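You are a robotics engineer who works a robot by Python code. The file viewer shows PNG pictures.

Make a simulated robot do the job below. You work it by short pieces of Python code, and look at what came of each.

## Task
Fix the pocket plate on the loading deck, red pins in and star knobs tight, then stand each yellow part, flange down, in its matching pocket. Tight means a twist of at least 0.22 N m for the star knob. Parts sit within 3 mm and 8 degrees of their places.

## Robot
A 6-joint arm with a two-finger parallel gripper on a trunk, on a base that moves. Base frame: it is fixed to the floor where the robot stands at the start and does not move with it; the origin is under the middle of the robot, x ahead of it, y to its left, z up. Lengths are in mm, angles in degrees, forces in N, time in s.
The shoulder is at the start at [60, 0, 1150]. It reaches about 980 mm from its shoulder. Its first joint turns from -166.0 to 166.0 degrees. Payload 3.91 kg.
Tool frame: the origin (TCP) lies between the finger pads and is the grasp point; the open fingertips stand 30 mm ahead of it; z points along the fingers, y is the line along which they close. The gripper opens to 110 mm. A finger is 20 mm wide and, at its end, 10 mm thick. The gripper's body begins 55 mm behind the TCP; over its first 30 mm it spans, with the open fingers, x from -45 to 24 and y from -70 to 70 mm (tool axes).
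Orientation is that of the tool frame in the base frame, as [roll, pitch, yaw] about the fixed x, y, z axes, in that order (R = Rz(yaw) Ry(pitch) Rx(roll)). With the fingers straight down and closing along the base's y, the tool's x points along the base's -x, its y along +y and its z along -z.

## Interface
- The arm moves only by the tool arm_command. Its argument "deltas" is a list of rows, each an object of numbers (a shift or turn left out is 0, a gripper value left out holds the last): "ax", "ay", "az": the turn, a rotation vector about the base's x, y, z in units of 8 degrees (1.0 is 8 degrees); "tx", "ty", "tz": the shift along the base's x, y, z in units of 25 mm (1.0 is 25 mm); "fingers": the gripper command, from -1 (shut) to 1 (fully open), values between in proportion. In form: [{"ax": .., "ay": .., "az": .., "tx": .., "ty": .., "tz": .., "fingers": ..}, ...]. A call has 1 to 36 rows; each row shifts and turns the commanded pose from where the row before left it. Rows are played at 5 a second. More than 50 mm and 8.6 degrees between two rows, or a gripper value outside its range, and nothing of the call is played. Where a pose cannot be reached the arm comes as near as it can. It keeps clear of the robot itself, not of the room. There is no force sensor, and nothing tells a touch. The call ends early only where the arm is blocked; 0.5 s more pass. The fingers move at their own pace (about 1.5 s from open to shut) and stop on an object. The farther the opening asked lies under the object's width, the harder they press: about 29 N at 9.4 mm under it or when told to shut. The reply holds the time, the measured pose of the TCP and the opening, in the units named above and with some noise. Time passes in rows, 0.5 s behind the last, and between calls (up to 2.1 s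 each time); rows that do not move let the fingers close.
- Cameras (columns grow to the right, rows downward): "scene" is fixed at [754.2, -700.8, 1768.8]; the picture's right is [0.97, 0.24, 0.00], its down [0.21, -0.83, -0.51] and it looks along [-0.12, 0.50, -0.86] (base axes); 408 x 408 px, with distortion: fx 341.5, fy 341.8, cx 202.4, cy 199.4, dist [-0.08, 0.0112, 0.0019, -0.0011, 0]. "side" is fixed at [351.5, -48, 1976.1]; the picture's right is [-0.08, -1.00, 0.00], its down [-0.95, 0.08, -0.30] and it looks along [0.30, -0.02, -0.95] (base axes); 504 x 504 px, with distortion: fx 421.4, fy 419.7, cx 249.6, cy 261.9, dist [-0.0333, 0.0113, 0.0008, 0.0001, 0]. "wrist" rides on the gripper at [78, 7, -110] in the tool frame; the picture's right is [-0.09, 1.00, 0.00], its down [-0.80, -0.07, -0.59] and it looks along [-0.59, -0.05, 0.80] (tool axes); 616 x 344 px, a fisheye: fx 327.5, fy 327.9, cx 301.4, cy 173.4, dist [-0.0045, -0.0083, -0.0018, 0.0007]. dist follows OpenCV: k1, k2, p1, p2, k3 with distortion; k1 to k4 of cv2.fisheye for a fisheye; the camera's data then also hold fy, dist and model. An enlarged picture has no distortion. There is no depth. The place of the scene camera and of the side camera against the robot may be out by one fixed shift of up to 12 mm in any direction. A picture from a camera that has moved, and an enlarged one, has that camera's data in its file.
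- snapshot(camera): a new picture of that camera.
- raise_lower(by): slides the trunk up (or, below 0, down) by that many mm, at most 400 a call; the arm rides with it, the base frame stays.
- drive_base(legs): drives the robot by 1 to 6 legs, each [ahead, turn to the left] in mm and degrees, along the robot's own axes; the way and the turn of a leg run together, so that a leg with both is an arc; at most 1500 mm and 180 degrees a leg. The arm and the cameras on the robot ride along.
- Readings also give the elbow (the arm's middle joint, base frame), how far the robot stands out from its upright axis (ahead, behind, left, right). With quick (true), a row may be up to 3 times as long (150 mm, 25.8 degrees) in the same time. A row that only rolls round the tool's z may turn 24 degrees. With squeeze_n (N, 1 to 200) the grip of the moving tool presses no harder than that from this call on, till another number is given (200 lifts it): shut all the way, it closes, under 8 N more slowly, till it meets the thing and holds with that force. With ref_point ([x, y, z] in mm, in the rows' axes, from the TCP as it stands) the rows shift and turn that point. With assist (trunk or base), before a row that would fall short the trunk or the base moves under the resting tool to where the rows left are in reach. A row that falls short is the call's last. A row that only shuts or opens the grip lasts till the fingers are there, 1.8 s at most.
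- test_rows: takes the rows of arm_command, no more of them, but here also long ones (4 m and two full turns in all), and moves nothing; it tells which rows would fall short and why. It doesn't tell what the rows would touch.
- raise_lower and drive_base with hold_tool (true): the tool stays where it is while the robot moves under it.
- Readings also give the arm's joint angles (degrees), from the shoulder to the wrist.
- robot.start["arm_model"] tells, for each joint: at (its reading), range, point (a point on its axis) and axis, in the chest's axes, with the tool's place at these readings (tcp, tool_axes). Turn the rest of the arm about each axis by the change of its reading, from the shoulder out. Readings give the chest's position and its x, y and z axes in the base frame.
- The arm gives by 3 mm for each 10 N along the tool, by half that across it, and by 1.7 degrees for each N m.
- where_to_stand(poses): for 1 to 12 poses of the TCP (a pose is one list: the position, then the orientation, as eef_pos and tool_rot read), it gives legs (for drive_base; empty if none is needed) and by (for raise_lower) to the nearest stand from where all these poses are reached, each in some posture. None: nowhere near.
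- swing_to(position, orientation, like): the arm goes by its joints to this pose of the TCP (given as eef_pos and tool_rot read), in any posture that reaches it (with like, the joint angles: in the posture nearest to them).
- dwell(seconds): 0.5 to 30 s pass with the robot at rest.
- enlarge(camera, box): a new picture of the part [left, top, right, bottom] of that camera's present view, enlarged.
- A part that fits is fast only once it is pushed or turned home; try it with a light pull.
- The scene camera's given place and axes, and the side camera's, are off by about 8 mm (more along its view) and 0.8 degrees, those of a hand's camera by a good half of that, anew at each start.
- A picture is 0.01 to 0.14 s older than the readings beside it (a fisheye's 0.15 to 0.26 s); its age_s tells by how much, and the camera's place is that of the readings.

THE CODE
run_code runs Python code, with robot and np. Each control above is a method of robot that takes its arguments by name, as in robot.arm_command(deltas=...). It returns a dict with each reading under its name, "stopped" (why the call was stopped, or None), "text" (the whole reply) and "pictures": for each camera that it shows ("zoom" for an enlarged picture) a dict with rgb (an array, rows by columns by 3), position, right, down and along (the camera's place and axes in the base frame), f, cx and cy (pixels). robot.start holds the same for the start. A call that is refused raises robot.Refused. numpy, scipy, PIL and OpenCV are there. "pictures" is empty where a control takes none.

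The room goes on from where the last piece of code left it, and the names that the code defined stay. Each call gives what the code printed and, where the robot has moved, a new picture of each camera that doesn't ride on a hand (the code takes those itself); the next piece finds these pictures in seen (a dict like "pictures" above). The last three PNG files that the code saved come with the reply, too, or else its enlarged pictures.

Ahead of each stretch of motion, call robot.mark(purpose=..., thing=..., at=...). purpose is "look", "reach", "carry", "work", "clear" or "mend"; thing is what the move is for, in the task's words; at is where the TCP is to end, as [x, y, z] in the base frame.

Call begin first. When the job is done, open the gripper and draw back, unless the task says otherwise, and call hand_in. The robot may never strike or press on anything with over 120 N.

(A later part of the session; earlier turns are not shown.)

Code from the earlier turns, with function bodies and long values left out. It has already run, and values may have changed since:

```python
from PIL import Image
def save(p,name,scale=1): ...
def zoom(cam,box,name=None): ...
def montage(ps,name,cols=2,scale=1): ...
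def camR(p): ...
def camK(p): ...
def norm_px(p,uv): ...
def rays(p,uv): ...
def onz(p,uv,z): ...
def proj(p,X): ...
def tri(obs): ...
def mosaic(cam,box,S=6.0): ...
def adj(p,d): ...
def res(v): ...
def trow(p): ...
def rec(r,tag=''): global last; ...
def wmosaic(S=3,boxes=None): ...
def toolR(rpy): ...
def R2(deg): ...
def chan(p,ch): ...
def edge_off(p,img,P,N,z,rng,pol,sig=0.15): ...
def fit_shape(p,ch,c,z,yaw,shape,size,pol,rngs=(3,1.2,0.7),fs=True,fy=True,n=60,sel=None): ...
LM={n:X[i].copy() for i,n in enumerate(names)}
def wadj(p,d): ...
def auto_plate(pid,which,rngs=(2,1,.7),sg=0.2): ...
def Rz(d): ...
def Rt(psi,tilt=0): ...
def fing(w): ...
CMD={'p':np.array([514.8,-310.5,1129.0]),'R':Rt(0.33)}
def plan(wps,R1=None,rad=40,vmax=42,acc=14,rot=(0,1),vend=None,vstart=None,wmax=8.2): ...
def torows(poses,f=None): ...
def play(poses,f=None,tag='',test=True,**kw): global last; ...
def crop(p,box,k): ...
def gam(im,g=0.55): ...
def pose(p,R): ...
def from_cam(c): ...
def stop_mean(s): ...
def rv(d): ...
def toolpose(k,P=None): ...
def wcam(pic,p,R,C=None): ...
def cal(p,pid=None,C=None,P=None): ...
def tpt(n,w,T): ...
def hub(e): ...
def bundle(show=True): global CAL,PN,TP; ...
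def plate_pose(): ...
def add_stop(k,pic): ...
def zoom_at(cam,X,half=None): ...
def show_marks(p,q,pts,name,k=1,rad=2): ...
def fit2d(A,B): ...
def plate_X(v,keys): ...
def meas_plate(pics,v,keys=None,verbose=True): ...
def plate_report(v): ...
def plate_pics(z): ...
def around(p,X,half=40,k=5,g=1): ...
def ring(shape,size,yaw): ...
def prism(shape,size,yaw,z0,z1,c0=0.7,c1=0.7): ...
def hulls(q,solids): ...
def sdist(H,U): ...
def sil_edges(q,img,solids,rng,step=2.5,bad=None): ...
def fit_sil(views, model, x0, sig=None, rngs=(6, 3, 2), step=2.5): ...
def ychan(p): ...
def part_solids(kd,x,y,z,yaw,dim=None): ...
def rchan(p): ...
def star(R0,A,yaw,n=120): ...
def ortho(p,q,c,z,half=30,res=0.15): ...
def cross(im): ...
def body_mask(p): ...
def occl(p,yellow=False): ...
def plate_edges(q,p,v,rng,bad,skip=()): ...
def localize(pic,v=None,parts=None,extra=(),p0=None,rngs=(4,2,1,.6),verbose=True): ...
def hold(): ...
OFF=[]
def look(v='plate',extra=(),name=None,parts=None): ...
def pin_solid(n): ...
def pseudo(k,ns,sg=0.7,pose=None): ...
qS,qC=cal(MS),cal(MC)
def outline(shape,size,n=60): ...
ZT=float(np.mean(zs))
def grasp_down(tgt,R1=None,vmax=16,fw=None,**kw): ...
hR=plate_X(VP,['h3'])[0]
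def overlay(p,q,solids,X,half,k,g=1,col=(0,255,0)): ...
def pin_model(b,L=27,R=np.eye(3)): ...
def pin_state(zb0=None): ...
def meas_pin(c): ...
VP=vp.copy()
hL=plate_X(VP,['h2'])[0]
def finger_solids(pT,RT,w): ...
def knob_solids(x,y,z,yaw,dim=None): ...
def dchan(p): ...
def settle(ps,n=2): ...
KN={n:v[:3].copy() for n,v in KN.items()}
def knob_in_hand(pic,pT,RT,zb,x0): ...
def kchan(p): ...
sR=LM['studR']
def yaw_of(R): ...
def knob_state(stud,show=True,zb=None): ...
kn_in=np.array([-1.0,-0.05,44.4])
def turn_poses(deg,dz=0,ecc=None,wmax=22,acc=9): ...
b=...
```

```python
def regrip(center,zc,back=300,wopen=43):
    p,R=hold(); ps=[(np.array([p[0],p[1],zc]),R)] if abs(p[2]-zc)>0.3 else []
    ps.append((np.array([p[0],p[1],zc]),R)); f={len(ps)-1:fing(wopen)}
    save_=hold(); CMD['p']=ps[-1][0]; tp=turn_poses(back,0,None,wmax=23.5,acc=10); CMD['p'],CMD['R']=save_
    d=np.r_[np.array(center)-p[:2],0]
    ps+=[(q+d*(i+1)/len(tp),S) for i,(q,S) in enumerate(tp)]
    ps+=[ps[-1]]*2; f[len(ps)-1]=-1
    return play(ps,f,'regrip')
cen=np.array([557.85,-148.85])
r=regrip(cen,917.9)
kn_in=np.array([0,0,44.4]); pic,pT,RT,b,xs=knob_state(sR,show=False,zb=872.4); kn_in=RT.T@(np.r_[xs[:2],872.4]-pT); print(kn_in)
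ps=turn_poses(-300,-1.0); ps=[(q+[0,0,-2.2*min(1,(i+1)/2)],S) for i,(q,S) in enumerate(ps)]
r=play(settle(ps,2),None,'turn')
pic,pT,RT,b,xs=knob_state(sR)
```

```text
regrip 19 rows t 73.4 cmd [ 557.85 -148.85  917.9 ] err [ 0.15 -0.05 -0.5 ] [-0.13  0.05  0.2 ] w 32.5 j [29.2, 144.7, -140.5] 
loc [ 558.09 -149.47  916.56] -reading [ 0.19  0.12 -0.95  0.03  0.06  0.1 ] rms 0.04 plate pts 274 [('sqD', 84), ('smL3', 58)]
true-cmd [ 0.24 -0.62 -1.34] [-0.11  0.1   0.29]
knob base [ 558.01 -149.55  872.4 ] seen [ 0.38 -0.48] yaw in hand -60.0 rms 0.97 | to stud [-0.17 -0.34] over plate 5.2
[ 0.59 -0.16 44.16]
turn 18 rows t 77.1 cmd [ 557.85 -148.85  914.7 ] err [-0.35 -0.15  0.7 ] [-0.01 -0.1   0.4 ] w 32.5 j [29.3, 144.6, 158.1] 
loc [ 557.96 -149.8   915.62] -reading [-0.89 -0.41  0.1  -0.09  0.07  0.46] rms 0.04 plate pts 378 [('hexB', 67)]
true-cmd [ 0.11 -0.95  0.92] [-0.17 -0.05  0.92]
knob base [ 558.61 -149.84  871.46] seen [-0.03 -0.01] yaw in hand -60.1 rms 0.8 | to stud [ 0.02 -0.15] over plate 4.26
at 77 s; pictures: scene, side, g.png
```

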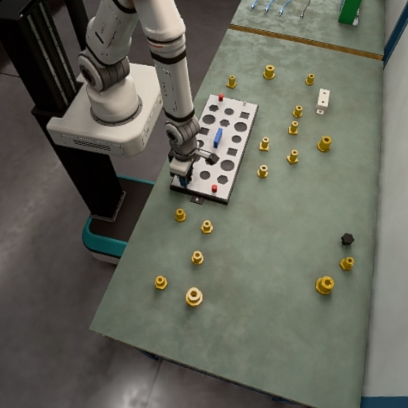

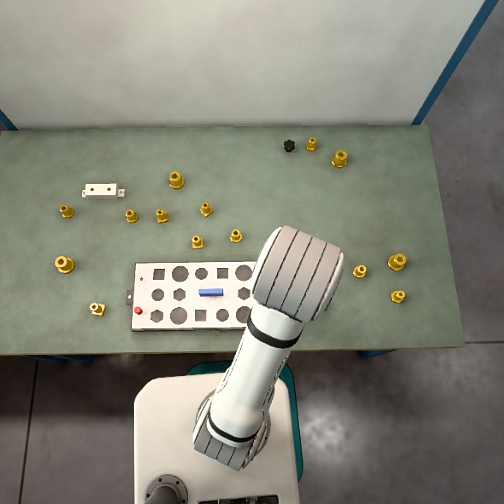

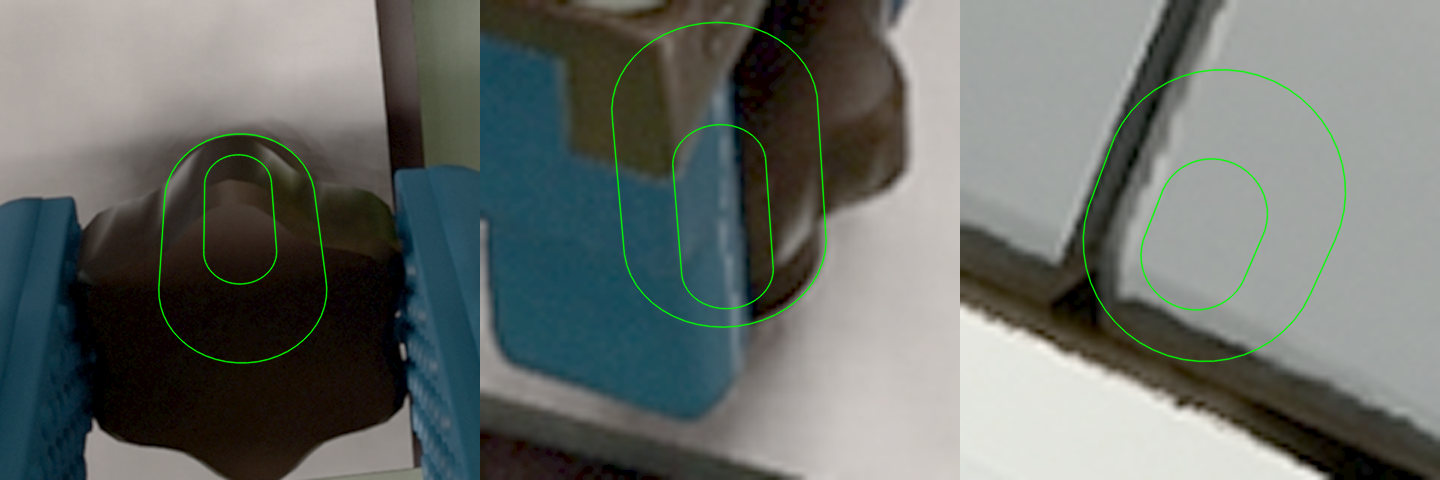

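```python
zk=871.46
def stroke(stud,cen,deg=300,push=0.6):
    global kn_in,zk,pic,pT,RT,b,xs
    r=regrip(cen,zk+44.3+1.3)
    pic,pT,RT=look(); kn_in=np.array([0,0,pT[2]-zk]); z0=pT[2]
    ps=turn_poses(-deg,-1.25*deg/360); ps=[(q+[0,0,-push*min(1,(i+1)/2)],S) for i,(q,S) in enumerate(ps)]
    r=play(settle(ps,3),None,'turn')
    pic,pT,RT,b,xs=knob_state(stud,show=False); print('sank',round(z0-pT[2],2)); zk=b[2]
    return OFF[-1][3][2]
for i in range(3):
    lag=stroke(sR,cen)
    if lag>0.8 or last['grip_width']>33: break
save(zoom('wrist',[270,80,350,160]),'g.png')
```

```text
regrip 19 rows t 81.8 cmd [ 557.85 -148.85  917.06] err [-0.95 -0.05 -0.36] [0.07 0.35 0.3 ] w 32.5 j [29.2, 144.4, -141.4] 
loc [ 557.88 -148.8   914.78] -reading [ 0.21  0.65 -1.01  0.09  0.09  0.08] rms 0.04 plate pts 275 [('sqD', 84), ('smL3', 55)]
true-cmd [ 0.03  0.05 -2.28] [0.21 0.46 0.39]
turn 19 rows t 85.7 cmd [ 557.85 -148.85  915.42] err [-0.15 -1.15 -1.22] [-0.07  0.21  0.  ] w 32.5 j [29.2, 144.6, 160.6] 
loc [ 557.26 -149.67  913.85] -reading [-0.46 -0.04 -0.47 -0.11  0.02  0.06] rms 0.04 plate pts 371 [('hexB', 67)]
true-cmd [-0.59 -0.82 -1.56] [-0.25  0.25  0.12]
knob base [ 557.07 -149.86  870.54] seen [1.59 0.01] yaw in hand -62.0 rms 0.97 | to stud [ 0.11 -0.16] over plate 3.34
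sank 0.92
regrip 19 rows t 90.4 cmd [ 557.85 -148.85  916.14] err [-0.25  0.55 -1.74] [-0.13  0.05  0.4 ] w 32.5 j [29.2, 144.6, -141.1] 
loc [ 557.94 -149.09  914.33] -reading [ 0.1  -0.1  -0.24  0.07 -0.    0.05] rms 0.04 plate pts 275 [('sqD', 84), ('smL3', 54)]
true-cmd [ 0.09 -0.24 -1.8 ] [-0.01  0.15  0.49]
turn 19 rows t 94.3 cmd [ 557.85 -148.85  914.5 ] err [-1.35 -0.75 -0.9 ] [-0.2   0.02  0.4 ] w 32.5 j [29.3, 144.7, 158.4] 
loc [ 557.53 -149.76  913.41] -reading [-0.28  0.28 -0.23 -0.02  0.06  0.04] rms 0.04 plate pts 371 [('hexB', 67)]
true-cmd [-0.32 -0.91 -1.09] [-0.14  0.07  0.46]
knob base [ 557.48 -149.87  869.61] seen [1.25 0.02] yaw in hand -64.8 rms 0.94 | to stud [ 0.17 -0.16] over plate 2.41
sank 0.92
regrip 19 rows t 99.3 cmd [ 557.85 -148.85  915.21] err [-0.15  0.45 -1.51] [0.01 0.22 0.4 ] w 32.5 j [29.3, 144.5, -142.0] 
loc [ 557.9  -149.02  912.67] -reading [-0.33  0.94 -1.16  0.07  0.08  0.09] rms 0.05 plate pts 269 [('sqD', 84), ('smL3', 52)]
true-cmd [ 0.05 -0.17 -2.54] [0.16 0.29 0.65]
turn 19 rows t 103.2 cmd [ 557.85 -148.85  913.57] err [-0.65 -0.25 -2.07] [-0.22 -0.17  0.3 ] w 32.5 j [29.3, 144.7, 159.3] 
loc [ 557.4  -149.72  911.73] -reading [-0.64 -0.26  0.55 -0.05  0.14  0.12] rms 0.04 plate pts 362 [('hexB', 67)]
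true-cmd [-0.45 -0.87 -1.84] [-0.24  0.02  0.41]
knob base [ 557.38 -149.9   868.67] seen [1.46 0.05] yaw in hand -66.2 rms 0.97 | to stud [ 0.28 -0.16] over plate 1.47
sank 0.94
at 103 s; pictures: scene, side, g.png
```

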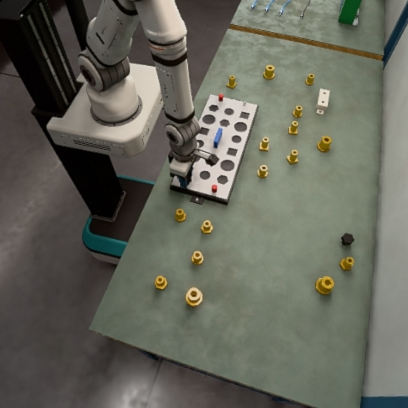

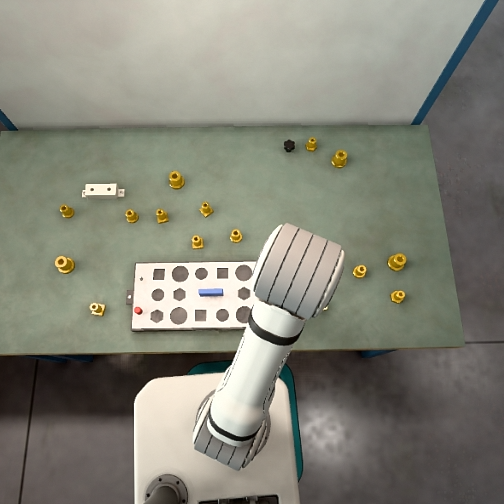

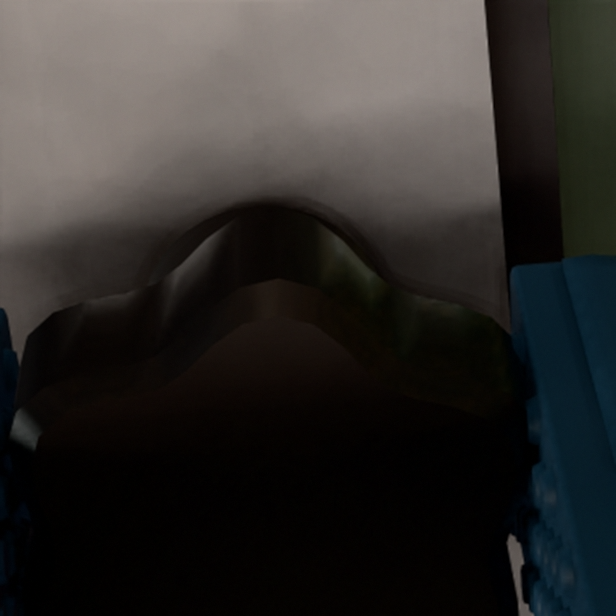

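```python
def regrip(center,zc,back=300,wopen=43,**kw):
    p,R=hold(); ps=[(np.array([p[0],p[1],zc]),R)] if abs(p[2]-zc)>0.8 else []
    ps.append((ps[-1][0] if ps else p,R)); f={len(ps)-1:fing(wopen)}; p=ps[-1][0]
    save_=hold(); CMD['p']=p; tp=turn_poses(back,0,None,wmax=23.5,acc=10); CMD['p'],CMD['R']=save_
    d=np.r_[np.array(center)-p[:2],zc-p[2]]
    ps+=[(q+d*(i+1)/len(tp),S) for i,(q,S) in enumerate(tp)]
    ps+=[ps[-1]]*2; f[len(ps)-1]=-1
    return play(ps,f,'regrip',**kw)
def knob_abs(stud,pic,pT,RT,z0,y0):
    qW=wcam(pic,pT,RT); xs,rms,cnt=fit_sil([(qW,kchan(pic),occl(pic))],lambda v:knob_solids(v[0],v[1],z0,v[2]),[stud[0],stud[1],y0],rngs=(14,8,4,3))
    d=RT.T@np.r_[xs[:2]-stud[:2],0]; return xs[2]-yaw_of(RT),z0-d[0]/0.6,rms
kyaw=-66.
def kstep(stud,deg,wmax=22):
    global kyaw,pic,pT,RT,zk
    if deg:
        ps=turn_poses(-deg,-1.25*deg/360,None,wmax=wmax); r=play(settle(ps,3),None,'turn')
    pic,pT,RT=look(); ky,z,rms=knob_abs(stud,pic,pT,RT,zk,yaw_of(RT)+kyaw)
    print('   TWIST',OFF[-1][3][2].round(2),'knob yaw in hand',ky.round(1),'slip',(ky-kyaw).round(1),'z',(z-VP[2]).round(2),'rms',round(rms,2)); sl=ky-kyaw; kyaw=ky; zk=z
    return OFF[-1][3][2],sl
cen=np.array([558.6,-149.2]); zk=868.2
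r=regrip(cen,zk+44.3+1.6,squeeze_n=20)
kstep(sR,0); tw,sl=kstep(sR,150)
```

```text
regrip 18 rows t 108.3 cmd [ 558.6 -149.2  914.1] err [ 0.8  0.3 -3.8] [0.1  0.26 0.8 ] w 32.4 j [29.2, 144.4, -141.1] 
loc [ 558.27 -149.62  910.64] -reading [-0.57  0.05 -0.45 -0.01  0.01  0.12] rms 0.04 plate pts 263 [('sqD', 84), ('smL3', 50)]
true-cmd [-0.33 -0.42 -3.46] [0.06 0.34 0.97]
   TWIST 0.97 knob yaw in hand -69.7 slip -3.7 z 0.56 rms 1.04
turn 12 rows t 110.8 cmd [ 558.6  -149.2   913.58] err [-0.4   0.9  -3.18] [0.16 0.38 0.7 ] w 32.3 j [29.3, 144.3, 7.5] 
loc [ 558.71 -149.84  910.22] -reading [ 0.98 -1.22 -0.22  0.   -0.08  0.03] rms 0.06 plate pts 316 [('sqC', 42), ('smL3', 63), ('hexB', 29)]
true-cmd [ 0.11 -0.64 -3.36] [0.14 0.22 0.76]
   TWIST 0.76 knob yaw in hand -70.6 slip -0.9 z -0.15 rms 0.92
at 111 s; pictures: scene, side, 629_zoom.png, 630_zoom.png, 631_zoom.png
```

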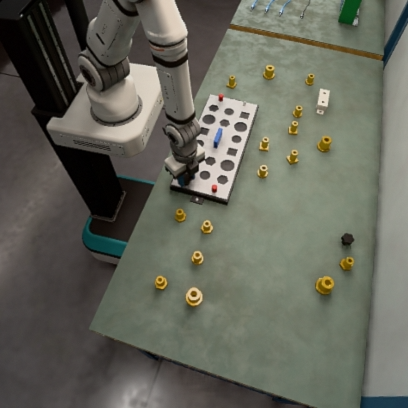

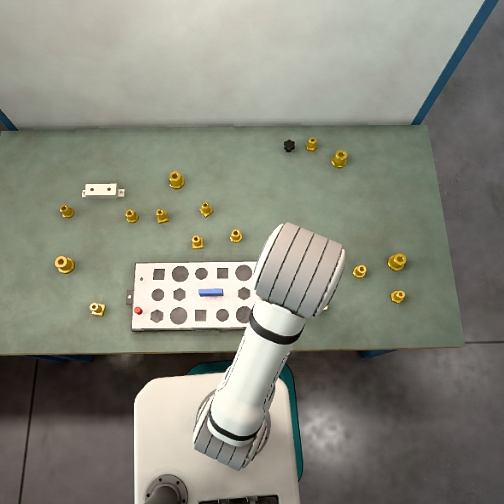

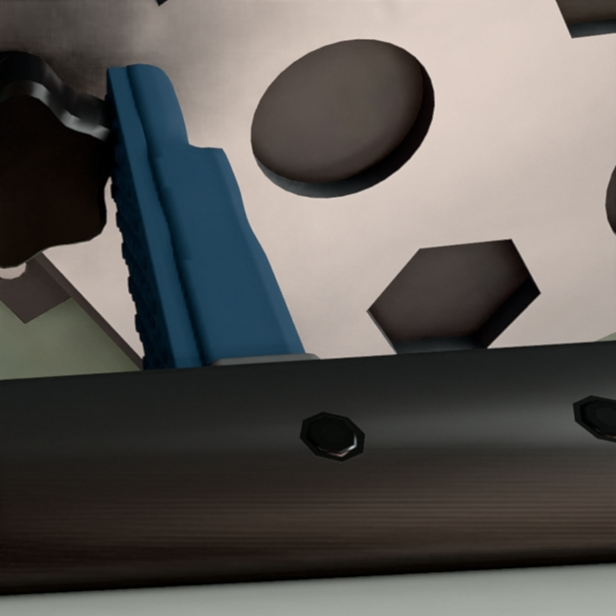

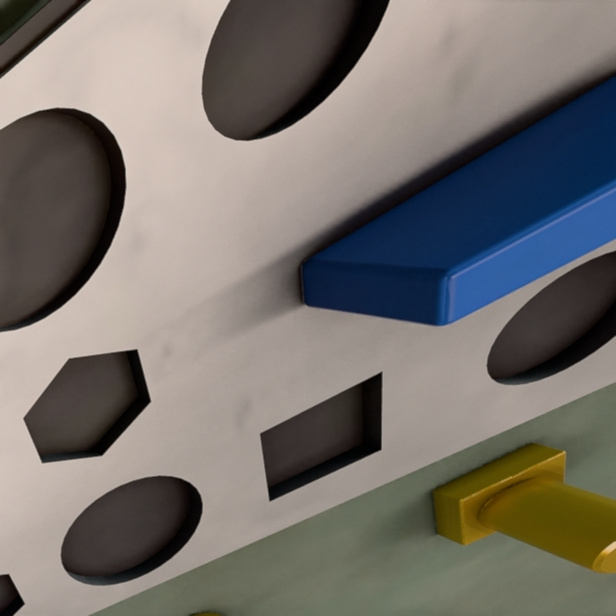

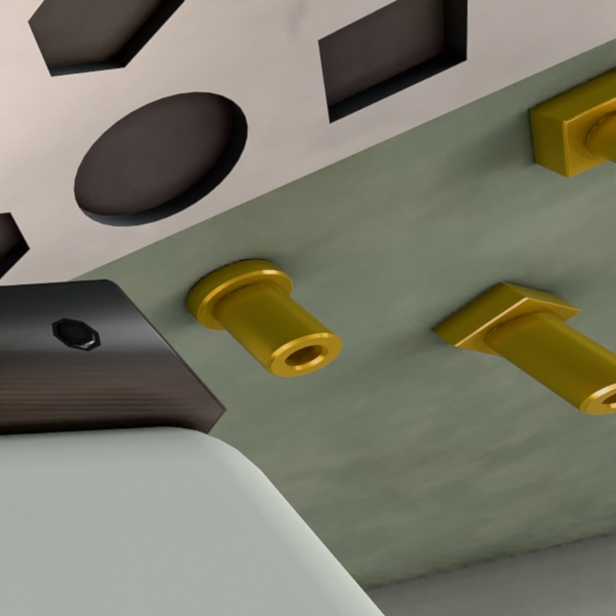

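```python
tw0=tw
for i in range(4):
    tw,sl=kstep(sR,38,wmax=13)
    if tw-tw0>0.35 or sl>2: break
save(zoom('wrist',[260,80,360,180]),'g.png')
```

```text
turn 7 rows t 112.3 cmd [ 558.6  -149.2   913.45] err [-0.4   0.9  -3.15] [0.04 0.22 0.6 ] w 32.3 j [29.2, 144.4, 46.6] 
loc [ 558.61 -150.06  909.97] -reading [ 0.13 -1.68 -0.64 -0.04 -0.05  0.01] rms 0.02 plate pts 201 []
true-cmd [ 0.01 -0.86 -3.47] [-0.01  0.17  0.64]
   TWIST 0.64 knob yaw in hand -70.4 slip 0.1 z -0.03 rms 0.8
turn 7 rows t 113.8 cmd [ 558.6  -149.2   913.32] err [-0.4   0.9  -3.12] [0.21 0.24 0.8 ] w 32.3 j [29.3, 144.4, 83.5] 
loc [ 558.39 -150.13  909.88] -reading [-0.46 -0.83 -0.27 -0.1  -0.08 -0.02] rms 0.02 plate pts 124 []
true-cmd [-0.21 -0.93 -3.43] [0.02 0.18 0.75]
   TWIST 0.75 knob yaw in hand -70.6 slip -0.2 z 0.14 rms 0.7
turn 7 rows t 115.4 cmd [ 558.6  -149.2   913.18] err [ 0.9   2.2  -2.88] [-0.05  0.09  0.8 ] w 32.9 j [29.2, 144.4, 121.1] 
loc [ 559.38 -149.35  910.14] -reading [-0.86 -1.58 -0.28 -0.04 -0.06  0.2 ] rms 0.05 plate pts 227 [('hexA', 69), ('hexB', 67), ('smR', 58), ('hexC', 73)]
true-cmd [ 0.78 -0.15 -3.04] [-0.06  0.01  1.05]
   TWIST 1.05 knob yaw in hand -59.2 slip 11.4 z 0.24 rms 0.76
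at 115 s; pictures: scene, side, g.png
```

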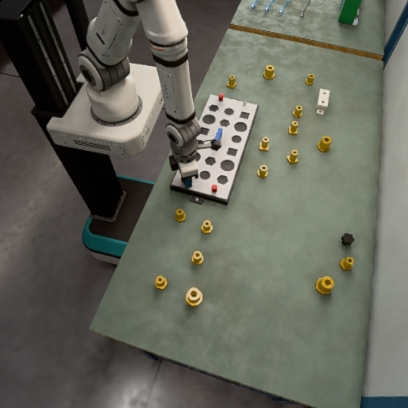

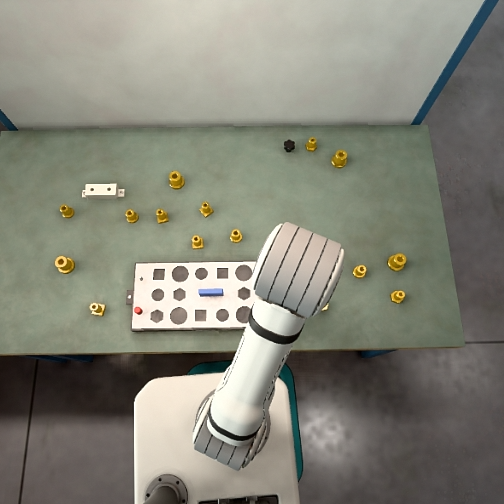

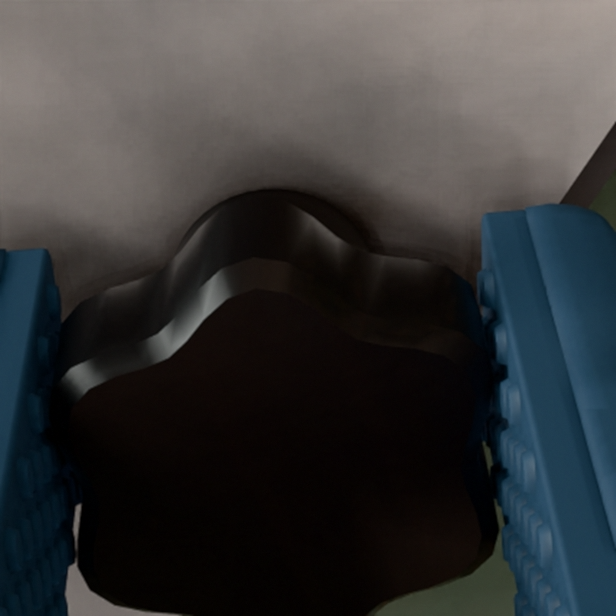

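```python
ps=[hold()]+turn_poses(-18,0,None,wmax=6,acc=4)
r=play(settle(ps,3),{0:-1},'tighten',squeeze_n=200)
tw,sl=kstep(sR,0); print(last['joint angles'])
save(zoom('wrist',[260,80,360,180]),'g.png')
```

```text
tighten 8 rows t 117.0 cmd [ 558.6  -149.2   913.18] err [ 1.5   0.9  -2.68] [ 0.35 -0.23  1.4 ] w 31.9 j [29.3, 144.2, 135.7] 
loc [ 560.73 -149.42  910.38] -reading [ 0.1  -1.09 -0.44 -0.12  0.07  0.15] rms 0.03 plate pts 272 [('hexA', 40), ('hexB', 69)]
true-cmd [ 2.13 -0.22 -2.81] [ 0.16 -0.13  1.6 ]
   TWIST 1.6 knob yaw in hand -43.4 slip 15.8 z 0.23 rms 0.91
[29.3, 29.5, 0.0, 144.2, 2.9, 6.2, 135.7]
at 117 s; pictures: scene, side, g.png
```

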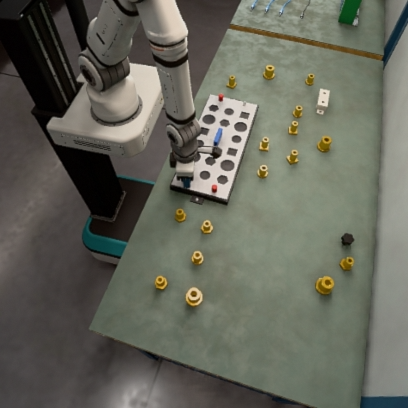

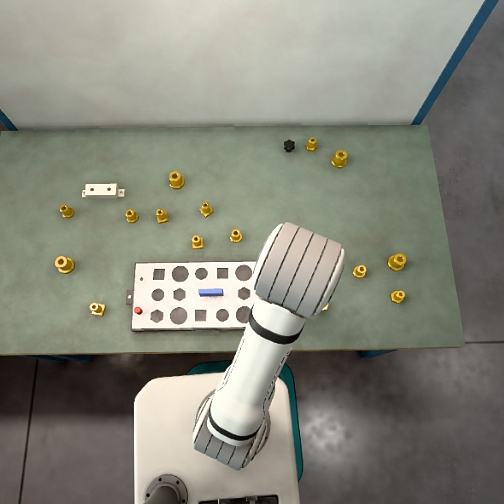

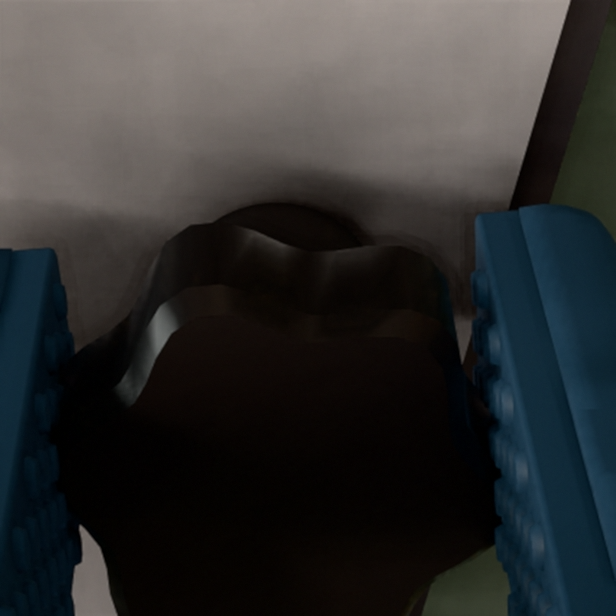

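```python
p=CMD['p']; robot.mark(purpose='clear',thing='star knob',at=[p[0].round(),p[1].round(),960])
r=play([hold(),hold()],{0:fing(46)},'open')
tw,sl=kstep(sR,0)
print(last['text'])
```

```text
open 2 rows t 118.0 cmd [ 558.6  -149.2   913.18] err [ 1.5   0.9  -2.88] [ 0.27 -0.35  0.4 ] w 46.0 j [29.3, 144.3, 136.7] 
loc [ 560.79 -149.44  910.17] -reading [-0.25 -0.59 -0.25 -0.06  0.1   0.07] rms 0.03 plate pts 274 [('hexA', 38), ('hexB', 69)]
true-cmd [ 2.19 -0.24 -3.01] [ 0.16 -0.16  0.52]
   TWIST 0.52 knob yaw in hand -42.2 slip 1.2 z 0.2 rms 0.8
clock: 118.0
eef_pos: [560.1, -148.3, 910.3]
tool_rot: [-179.8, -0.4, 11.4]
grip_width: 46.0
joint angles: [29.3, 29.5, 0.0, 144.3, 2.9, 6.2, 136.7]
elbow: [490.8, -111.6, 1480.1]
joints allow a turn about the tool's z of: [40.0, -310.0]
trunk travel left (down, up): [-575.0, 35.0]
robot x, y, heading: [226.7, -0.7, 0.4]
stands out: [430.0, 260.0, 263.0, 263.0]
chest position: [228.8, -0.7, 1151.1]
chest axes: [[1.0, 0.005, -0.0001], [-0.005, 1.0, 0.0], [0.0001, 0.0, 1.0]]
at 118 s; pictures: scene, side, 689_zoom.png, 690_zoom.png, 691_zoom.png
```

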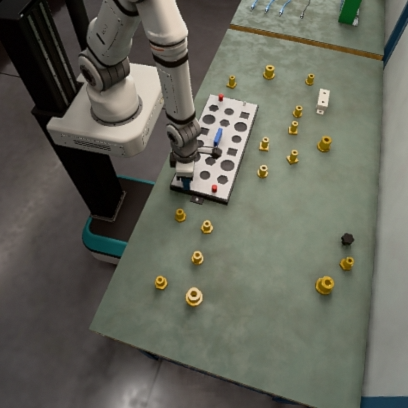

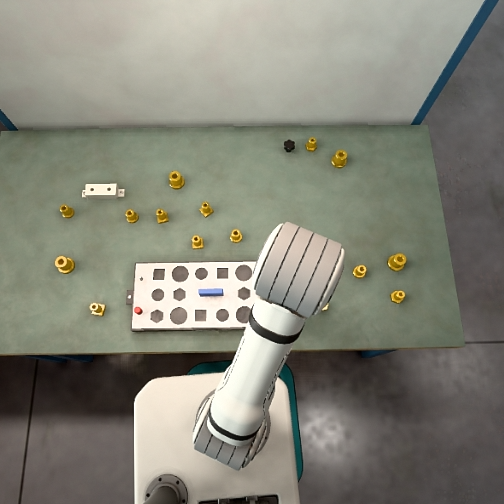

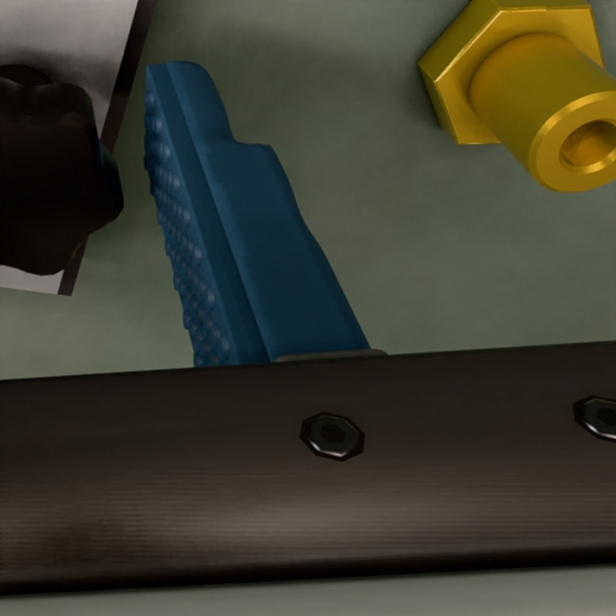

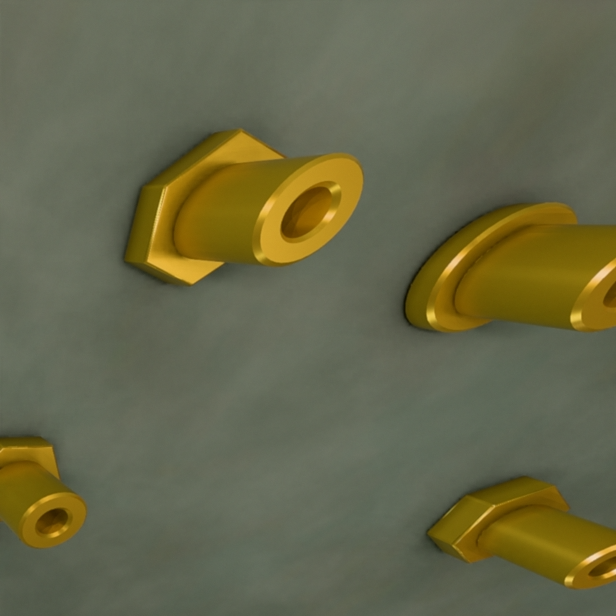

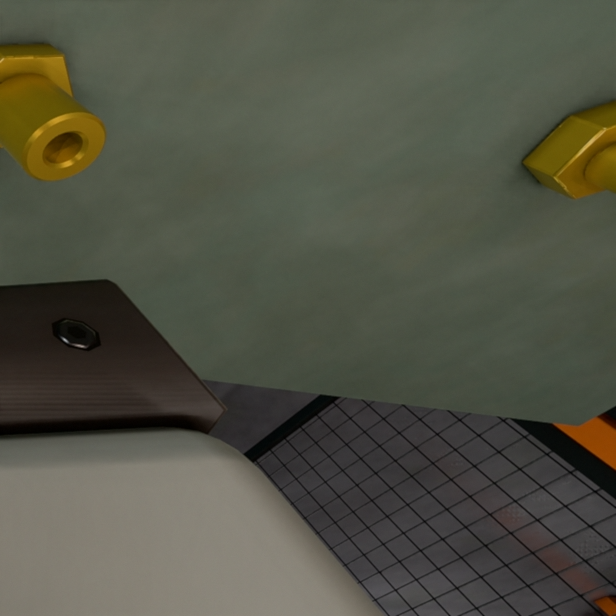

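```python
print('far edge (side)',onz(qS,[(10,60),(1290,45),(1700,41),(2340,33)],ZT))
sc=dict(robot.snapshot(camera='scene')['pictures']['scene']); sc['cam']='scene'
print('far edge (scene)',onz(qC,[(1436,1330),(1403,1815)],ZT))
Cc=zoom('scene',[40,60,200,220]); Cc['cam']='scene'
X_=np.array([[230+180,y,z] for y in(-80,150) for z in(839,880,900,920)])
Image.fromarray(show_marks(Cc,cal(Cc),X_,None,2,2)).save('g.png')
```

```text
far edge (side) [[1196.3   553.75  839.26]
 [1155.55 -114.07  839.26]
 [1141.95 -328.91  839.26]
 [1121.72 -665.34  839.26]]
far edge (scene) [[1147.48 -271.77  839.26]
 [1133.5  -491.44  839.26]]
at 118 s; pictures: g.png
```

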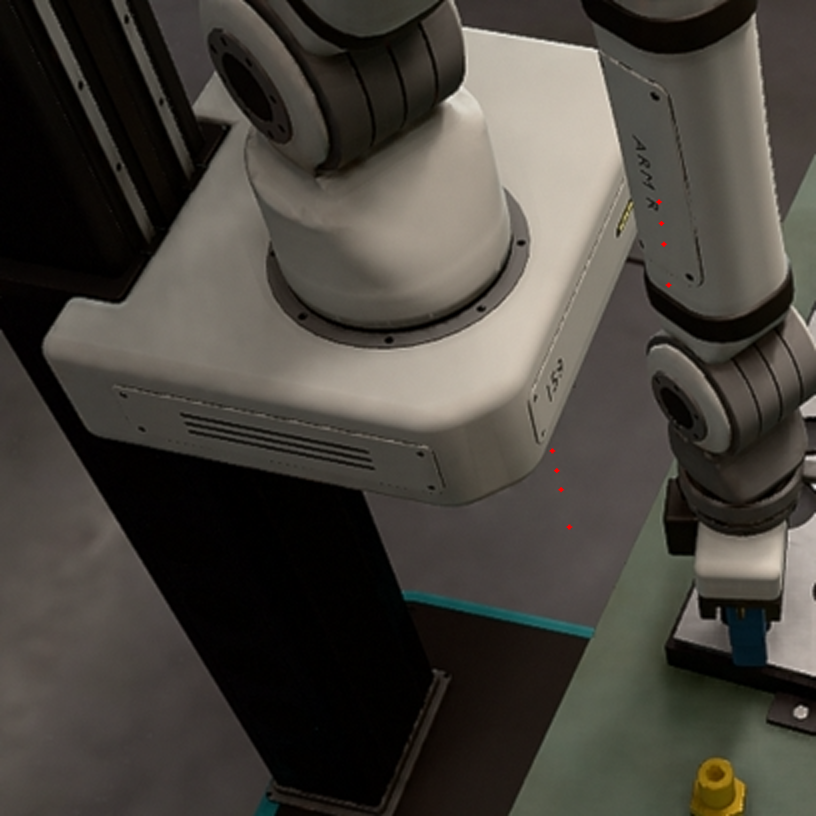

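```python
_plan=plan
def plan(wps,R1=None,dpsi=None,**kw):
    if dpsi is None: return _plan(wps,R1,**kw)
    # long turns about the vertical: plan half the angle at half the rate, then double it
    R0=CMD['R']; kw['wmax']=kw.get('wmax',16)/2; ps=_plan(wps,Rz(dpsi/2)@R0,**kw)
    return [(q,(S@R0.T)@(S@R0.T)@R0) for q,S in ps]
def cpsi(): return (yaw_of(CMD['R'])+180)%360-180
k=KN['knobR']; psiK=k[2]; p=CMD['p']; print(cpsi(),psiK)
robot.mark(purpose='reach',thing='star knob',at=[k[0].round(),k[1].round(),884])
tgt=np.array([k[0]-70-1.5,k[1],922.])
ps=plan([[p[0],p[1],962],[tgt[0]-90,tgt[1]+14,955],tgt],dpsi=psiK-0.3-cpsi(),rad=25,rot=(35,-25))
r=play(ps,None,'reach out'); c0=np.array(r['chest position']); h0=r['chest axes'][0][1]
r=rec(robot.drive_base(legs=[[70,0]]),'drive'); print(r['text'])
```

```text
-169.00000000000003 -3.3393521241799156
Traceback (most recent call last):
  File "code62", line 12, in <module>
    r=play(ps,None,'reach out'); c0=np.array(r['chest position']); h0=r['chest axes'][0][1]
  File "code15", line 44, in play
    r=robot.arm_command(deltas=ch,**kw); CMD['p'],CMD['R']=poses[k+len(ch)-1]
Refused: row 4 steps farther than a row can; nothing moved
at 118 s; pictures: scene, side
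```

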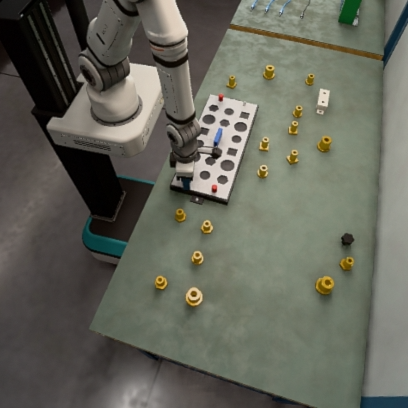

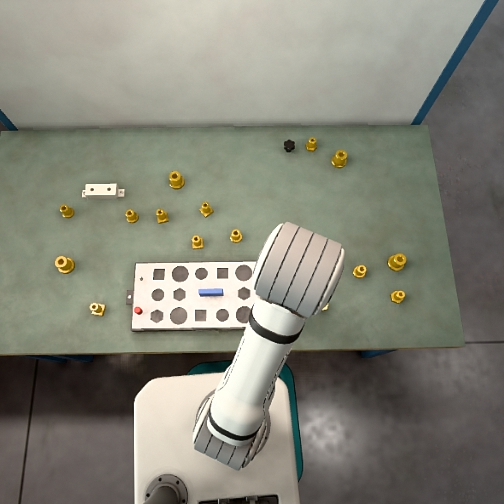

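```python
def plan(wps,R1=None,dpsi=None,**kw):
    if dpsi is None: return _plan(wps,R1,**kw)
    R0=CMD['R']; kw['wmax']=kw.get('wmax',8.3)/2; ps=_plan(wps,Rz(dpsi/2)@R0,**kw)
    return [(q,(S@R0.T)@(S@R0.T)@R0) for q,S in ps]
ps=plan([[p[0],p[1],962],[tgt[0]-90,tgt[1]+14,955],tgt],dpsi=psiK-0.3-cpsi(),rad=25,rot=(25,-5))
r=play(ps,None,'reach out'); c0=np.array(r['chest position']); h0=r['chest axes'][0][1]
r=rec(robot.drive_base(legs=[[70,0]]),'drive'); print(r['text'])
```

```text
reach out 25 rows t 123.5 cmd [ 988.77 -218.08  922.  ] err [ 1.83 -1.42 -3.3 ] [ 0.2  -0.01  0.54] w 46.0 j [17.7, 48.2, -14.4] 
drive t 125.0 pos [1062.3, -218.8, 917.2] rot [179.8, 0.0, 176.9] w 46.0 j [17.7, 68.8, 0.0, 48.3, 0.2, 62.9, -14.4] stop None
clock: 125.0
eef_pos: [1062.3, -218.8, 917.2]
tool_rot: [179.8, 0.0, 176.9]
grip_width: 46.0
joint angles: [17.7, 68.8, 0.0, 48.3, 0.2, 62.9, -14.4]
elbow: [731.7, -117.2, 1255.0]
trunk travel left (down, up): [-575.0, 35.0]
robot x, y, heading: [305.9, 1.3, 0.4]
stands out: [811.0, 260.0, 263.0, 280.0]
chest position: [300.6, -1.0, 1150.2]
chest axes: [[1.0, 0.005, -0.0007], [-0.005, 1.0, 0.0], [0.0007, 0.0, 1.0]]
at 125 s; pictures: scene, side
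```

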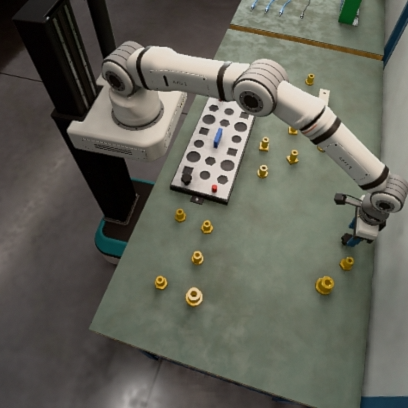

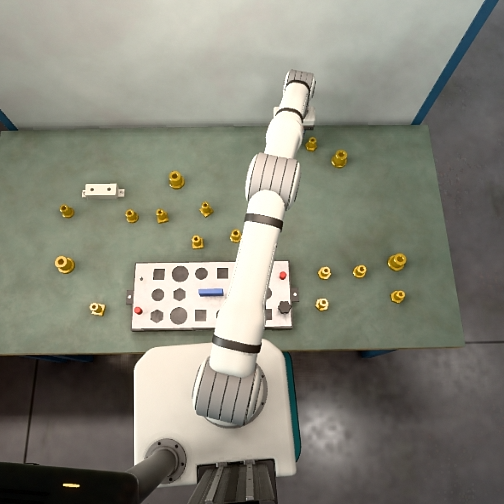

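```python
r=rec(robot.dwell(seconds=0.5),'settle')
CMD['p']=np.array(r['eef_pos']); CMD['R']=Rt(-3.1); OFF.append(None)
pic,pT,RT=look(None,name='w.png'); qW=wcam(pic,pT,RT)
xs,rms,cnt=fit_sil([(qW,kchan(pic),occl(pic))],lambda v:knob_solids(v[0],v[1],ZT,v[2]),k,rngs=(12,6,3)); print(xs,k,rms)
def meas_knob(st,y0s=(0,20,40)):
    ps=[zoom_at(cam,np.r_[st[:2],885]) for cam in('side','scene')]; out=[]
    for y0 in y0s:
        out.append(fit_sil([(cal(p),kchan(p)) for p in ps],lambda v:knob_solids(*v),[st[0],st[1],VP[2],y0],rngs=(5,3,2)))
    x,rms,cnt=min(out,key=lambda o:o[1]); print('knob',x,'to stud',x[:2]-st[:2],'over plate',(x[2]-VP[2]).round(2),round(rms,2),cnt); return ps,x
ps_,xk=meas_knob(sR); meas_pin(hL); meas_pin(hR)
montage([overlay(p_,cal(p_),knob_solids(*xk)[:2],np.r_[sR[:2],885],60,3,.7) for p_ in ps_],'g.png',2)
```

```text
settle t 125.5 pos [1060.6, -219.0, 917.5] rot [179.8, 0.0, 176.9] w 46.0 j [17.7, 68.8, 0.0, 48.3, 0.2, 62.9, -14.4] stop None
loc [1061.97 -218.16  917.69] -reading [ 1.52  0.63  0.11  0.05 -0.02 -0.  ] rms 0.05 plate pts None [('hexD', 64), ('bigR2', 87)]
true-cmd [1.37 0.84 0.19] [ 0.23 -0.03  0.02]
[1060.37 -218.01   -3.78] [1060.27 -218.08   -3.34] 0.9424304507069245
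knob [ 558.34 -149.86  867.15   29.05] to stud [-0.22 -0.17] over plate -0.05 0.41 [104, 89]
pin [581.11 233.41 891.48] 0.6837913791526785 [61, 39]
pin [ 648.11 -155.36  891.19] 0.3918719206849738 [58, 57]
at 125 s; pictures: scene, side, w.png, g.png
```

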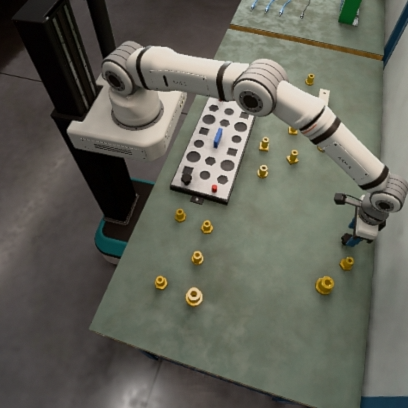

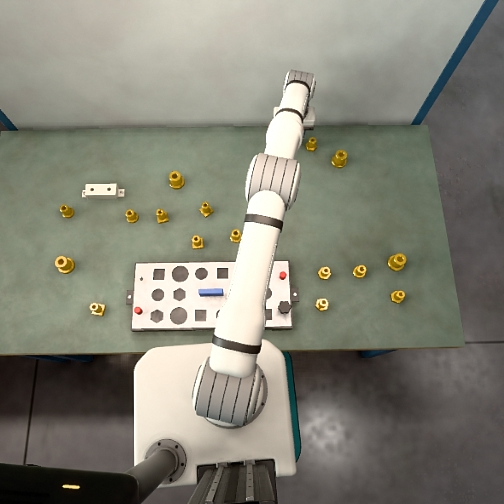

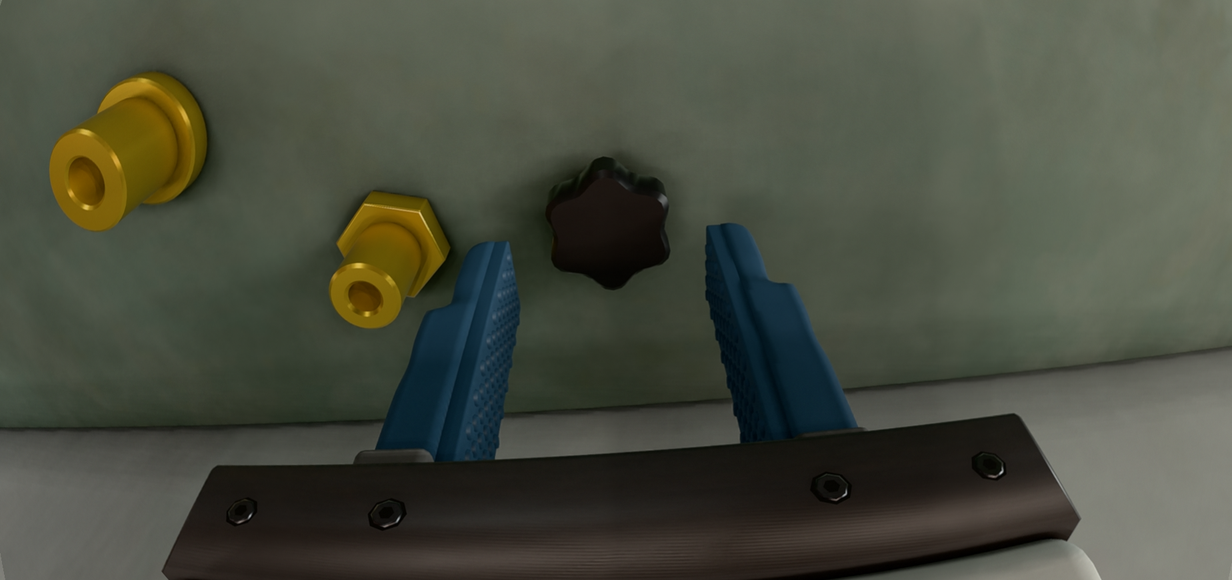

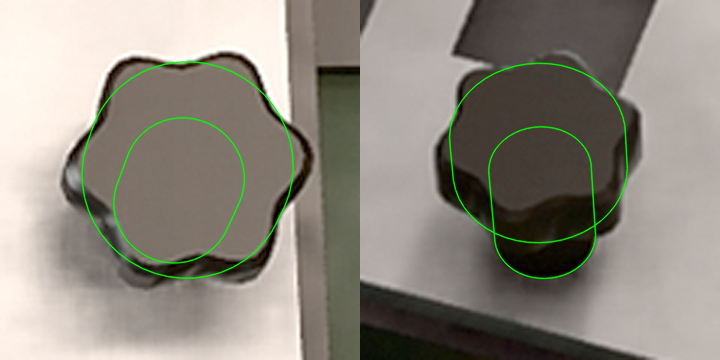

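```python
off=pT-CMD['p']
r=grasp_down(np.array([1060.3,-218.05,883.5])-off,Rt(-3.5))
pic,pT,RT=look(None)
xs,rms,cnt=knob_in_hand(pic,pT,RT,ZT,k); print(xs,rms,cnt)
kn_in=RT.T@(np.r_[xs[:2],ZT]-pT); kyaw_in=xs[2]-yaw_of(RT); print('knob base in tool',kn_in,kyaw_in)
sL=LM['studL']; psi=199.
if 31<r['grip_width']<34:
    tgt=np.array([sL[0],sL[1],sL[2]+5+kn_in[2]])-np.r_[(Rt(psi)@kn_in)[:2],0]-[1.2,0,1]
    robot.mark(purpose='carry',thing='star knob',at=[sL[0].round(),sL[1].round(),917])
    p=CMD['p']; ps=plan([[p[0],p[1],955],[tgt[0],tgt[1],955],tgt],dpsi=psi-cpsi(),rad=24,rot=(25,-8),vend=(6,6))
    r=play(settle(ps,3),None,'carry knob')
    pic,pT,RT,b,xs=knob_state(sL)
```

```text
grasp 6 rows t 127.2 cmd [1058.93 -218.89  883.31] err [0.67 1.49 0.69] [ 0.21  0.19 -0.1 ] w 32.8 j [17.7, 47.8, -13.9] 
loc [1060.27 -218.51  883.6 ] -reading [ 1.04 -0.2  -0.71  0.04 -0.02 -0.02] rms 0.06 plate pts None [('hexD', 67), ('bigR2', 74)]
true-cmd [1.35 0.38 0.29] [ 0.24  0.12 -0.12]
[1060.66 -218.55   -4.21] 1.1762164231454677 [150]
knob base in tool [-0.5  -0.2  44.33] -0.588861177328452
carry knob 34 rows t 134.1 cmd [670.43 227.66 933.09] err [0.87 0.74 1.71] [-0.13  0.06 -0.2 ] w 32.8 j [-36.0, 131.6, -162.7] 
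loc [670.65 226.75 933.57] -reading [-0.82 -1.07 -1.26 -0.03  0.12  0.15] rms 0.06 plate pts 283 [('sqA', 76), ('sqD', 78)]
true-cmd [ 0.22 -0.91  0.48] [-0.15  0.2   0.02]
knob base [669.95 226.67 889.24] seen [-0.02 -0.07] yaw in hand -0.2 rms 0.75 | to stud [-1.15 -1.1 ] over plate 22.04
at 134 s; pictures: scene, side, g.png
```

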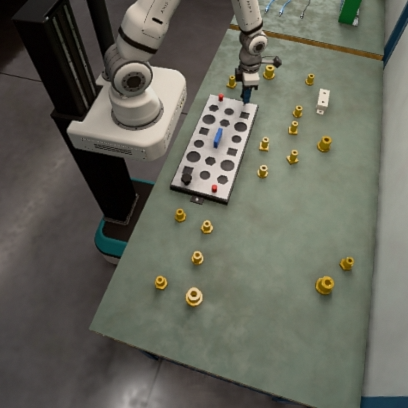

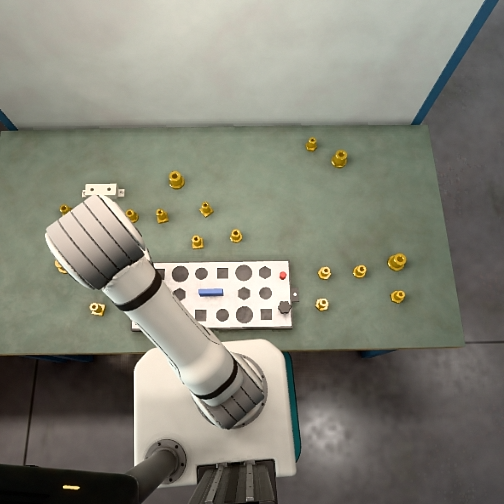

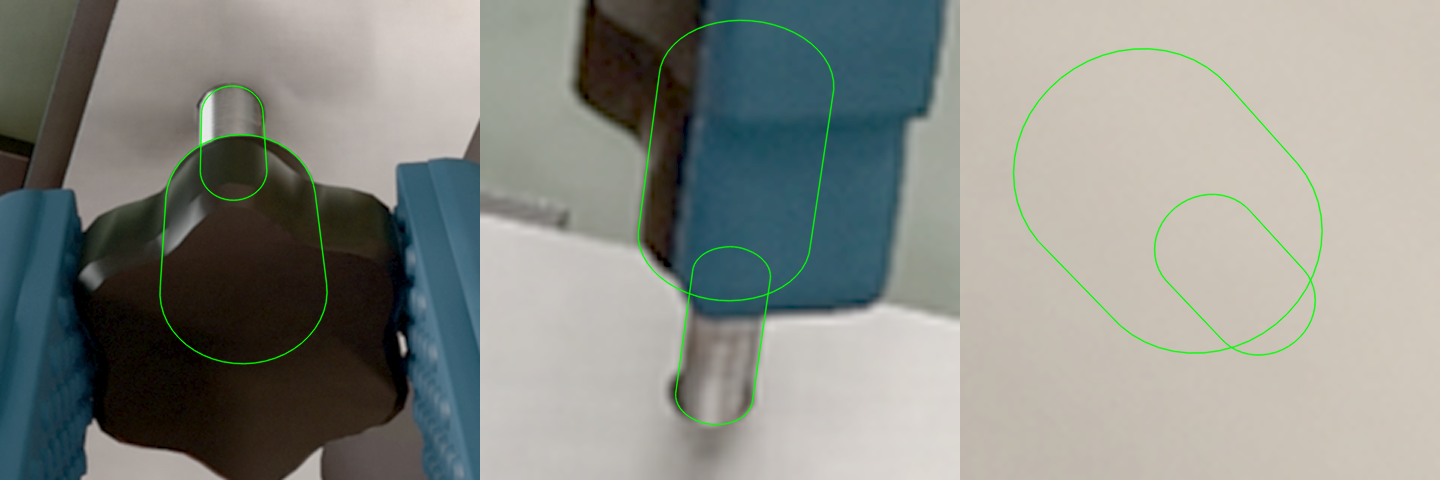

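```python
r=play(settle(plan([CMD['p']+[1.15,1.1,-3.2]],vmax=4,acc=4),3),None,'align')
pic,pT,RT,b,xs=knob_state(sL,show=False); z_free=(pT-CMD['p'])[2]
robot.mark(purpose='work',thing='star knob',at=[sL[0].round(),sL[1].round(),912])
d=sL[:2]-xs[:2]
if np.linalg.norm(d)<0.9:
    p=CMD['p']; r=play(settle(plan([p+[d[0],d[1],-.7],p+[d[0],d[1],-6]],rad=.3,vmax=3,acc=3),2),None,'lower')
    pic,pT,RT,b,xs=knob_state(sL)
```

```text
align 5 rows t 135.2 cmd [671.58 228.76 929.89] err [1.02 0.74 1.01] [-0.13  0.06 -0.2 ] w 32.8 j [-36.0, 131.3, -162.7] 
loc [671.84 228.09 930.06] -reading [-1.21 -0.85 -0.79 -0.03  0.1   0.12] rms 0.07 plate pts 281 [('sqA', 77), ('sqD', 78)]
true-cmd [ 0.26 -0.68  0.17] [-0.15  0.2   0.01]
knob base [671.15 228.   885.73] seen [-0.01 -0.06] yaw in hand -0.3 rms 0.71 | to stud [0.05 0.24] over plate 18.53
lower 5 rows t 136.3 cmd [671.53 228.52 923.89] err [0.77 0.68 0.71] [-0.13  0.06 -0.2 ] w 32.8 j [-36.0, 131.3, -162.7] 
loc [672.17 228.25 924.59] -reading [-0.97 -0.73 -0.42 -0.02  0.08  0.1 ] rms 0.06 plate pts 283 [('sqA', 77), ('sqD', 78)]
true-cmd [ 0.64 -0.28  0.7 ] [-0.14  0.18  0.01]
knob base [671.49 228.17 880.26] seen [ 0.   -0.06] yaw in hand -0.0 rms 0.63 | to stud [0.41 0.42] over plate 13.06
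at 136 s; pictures: scene, side, g.png
```

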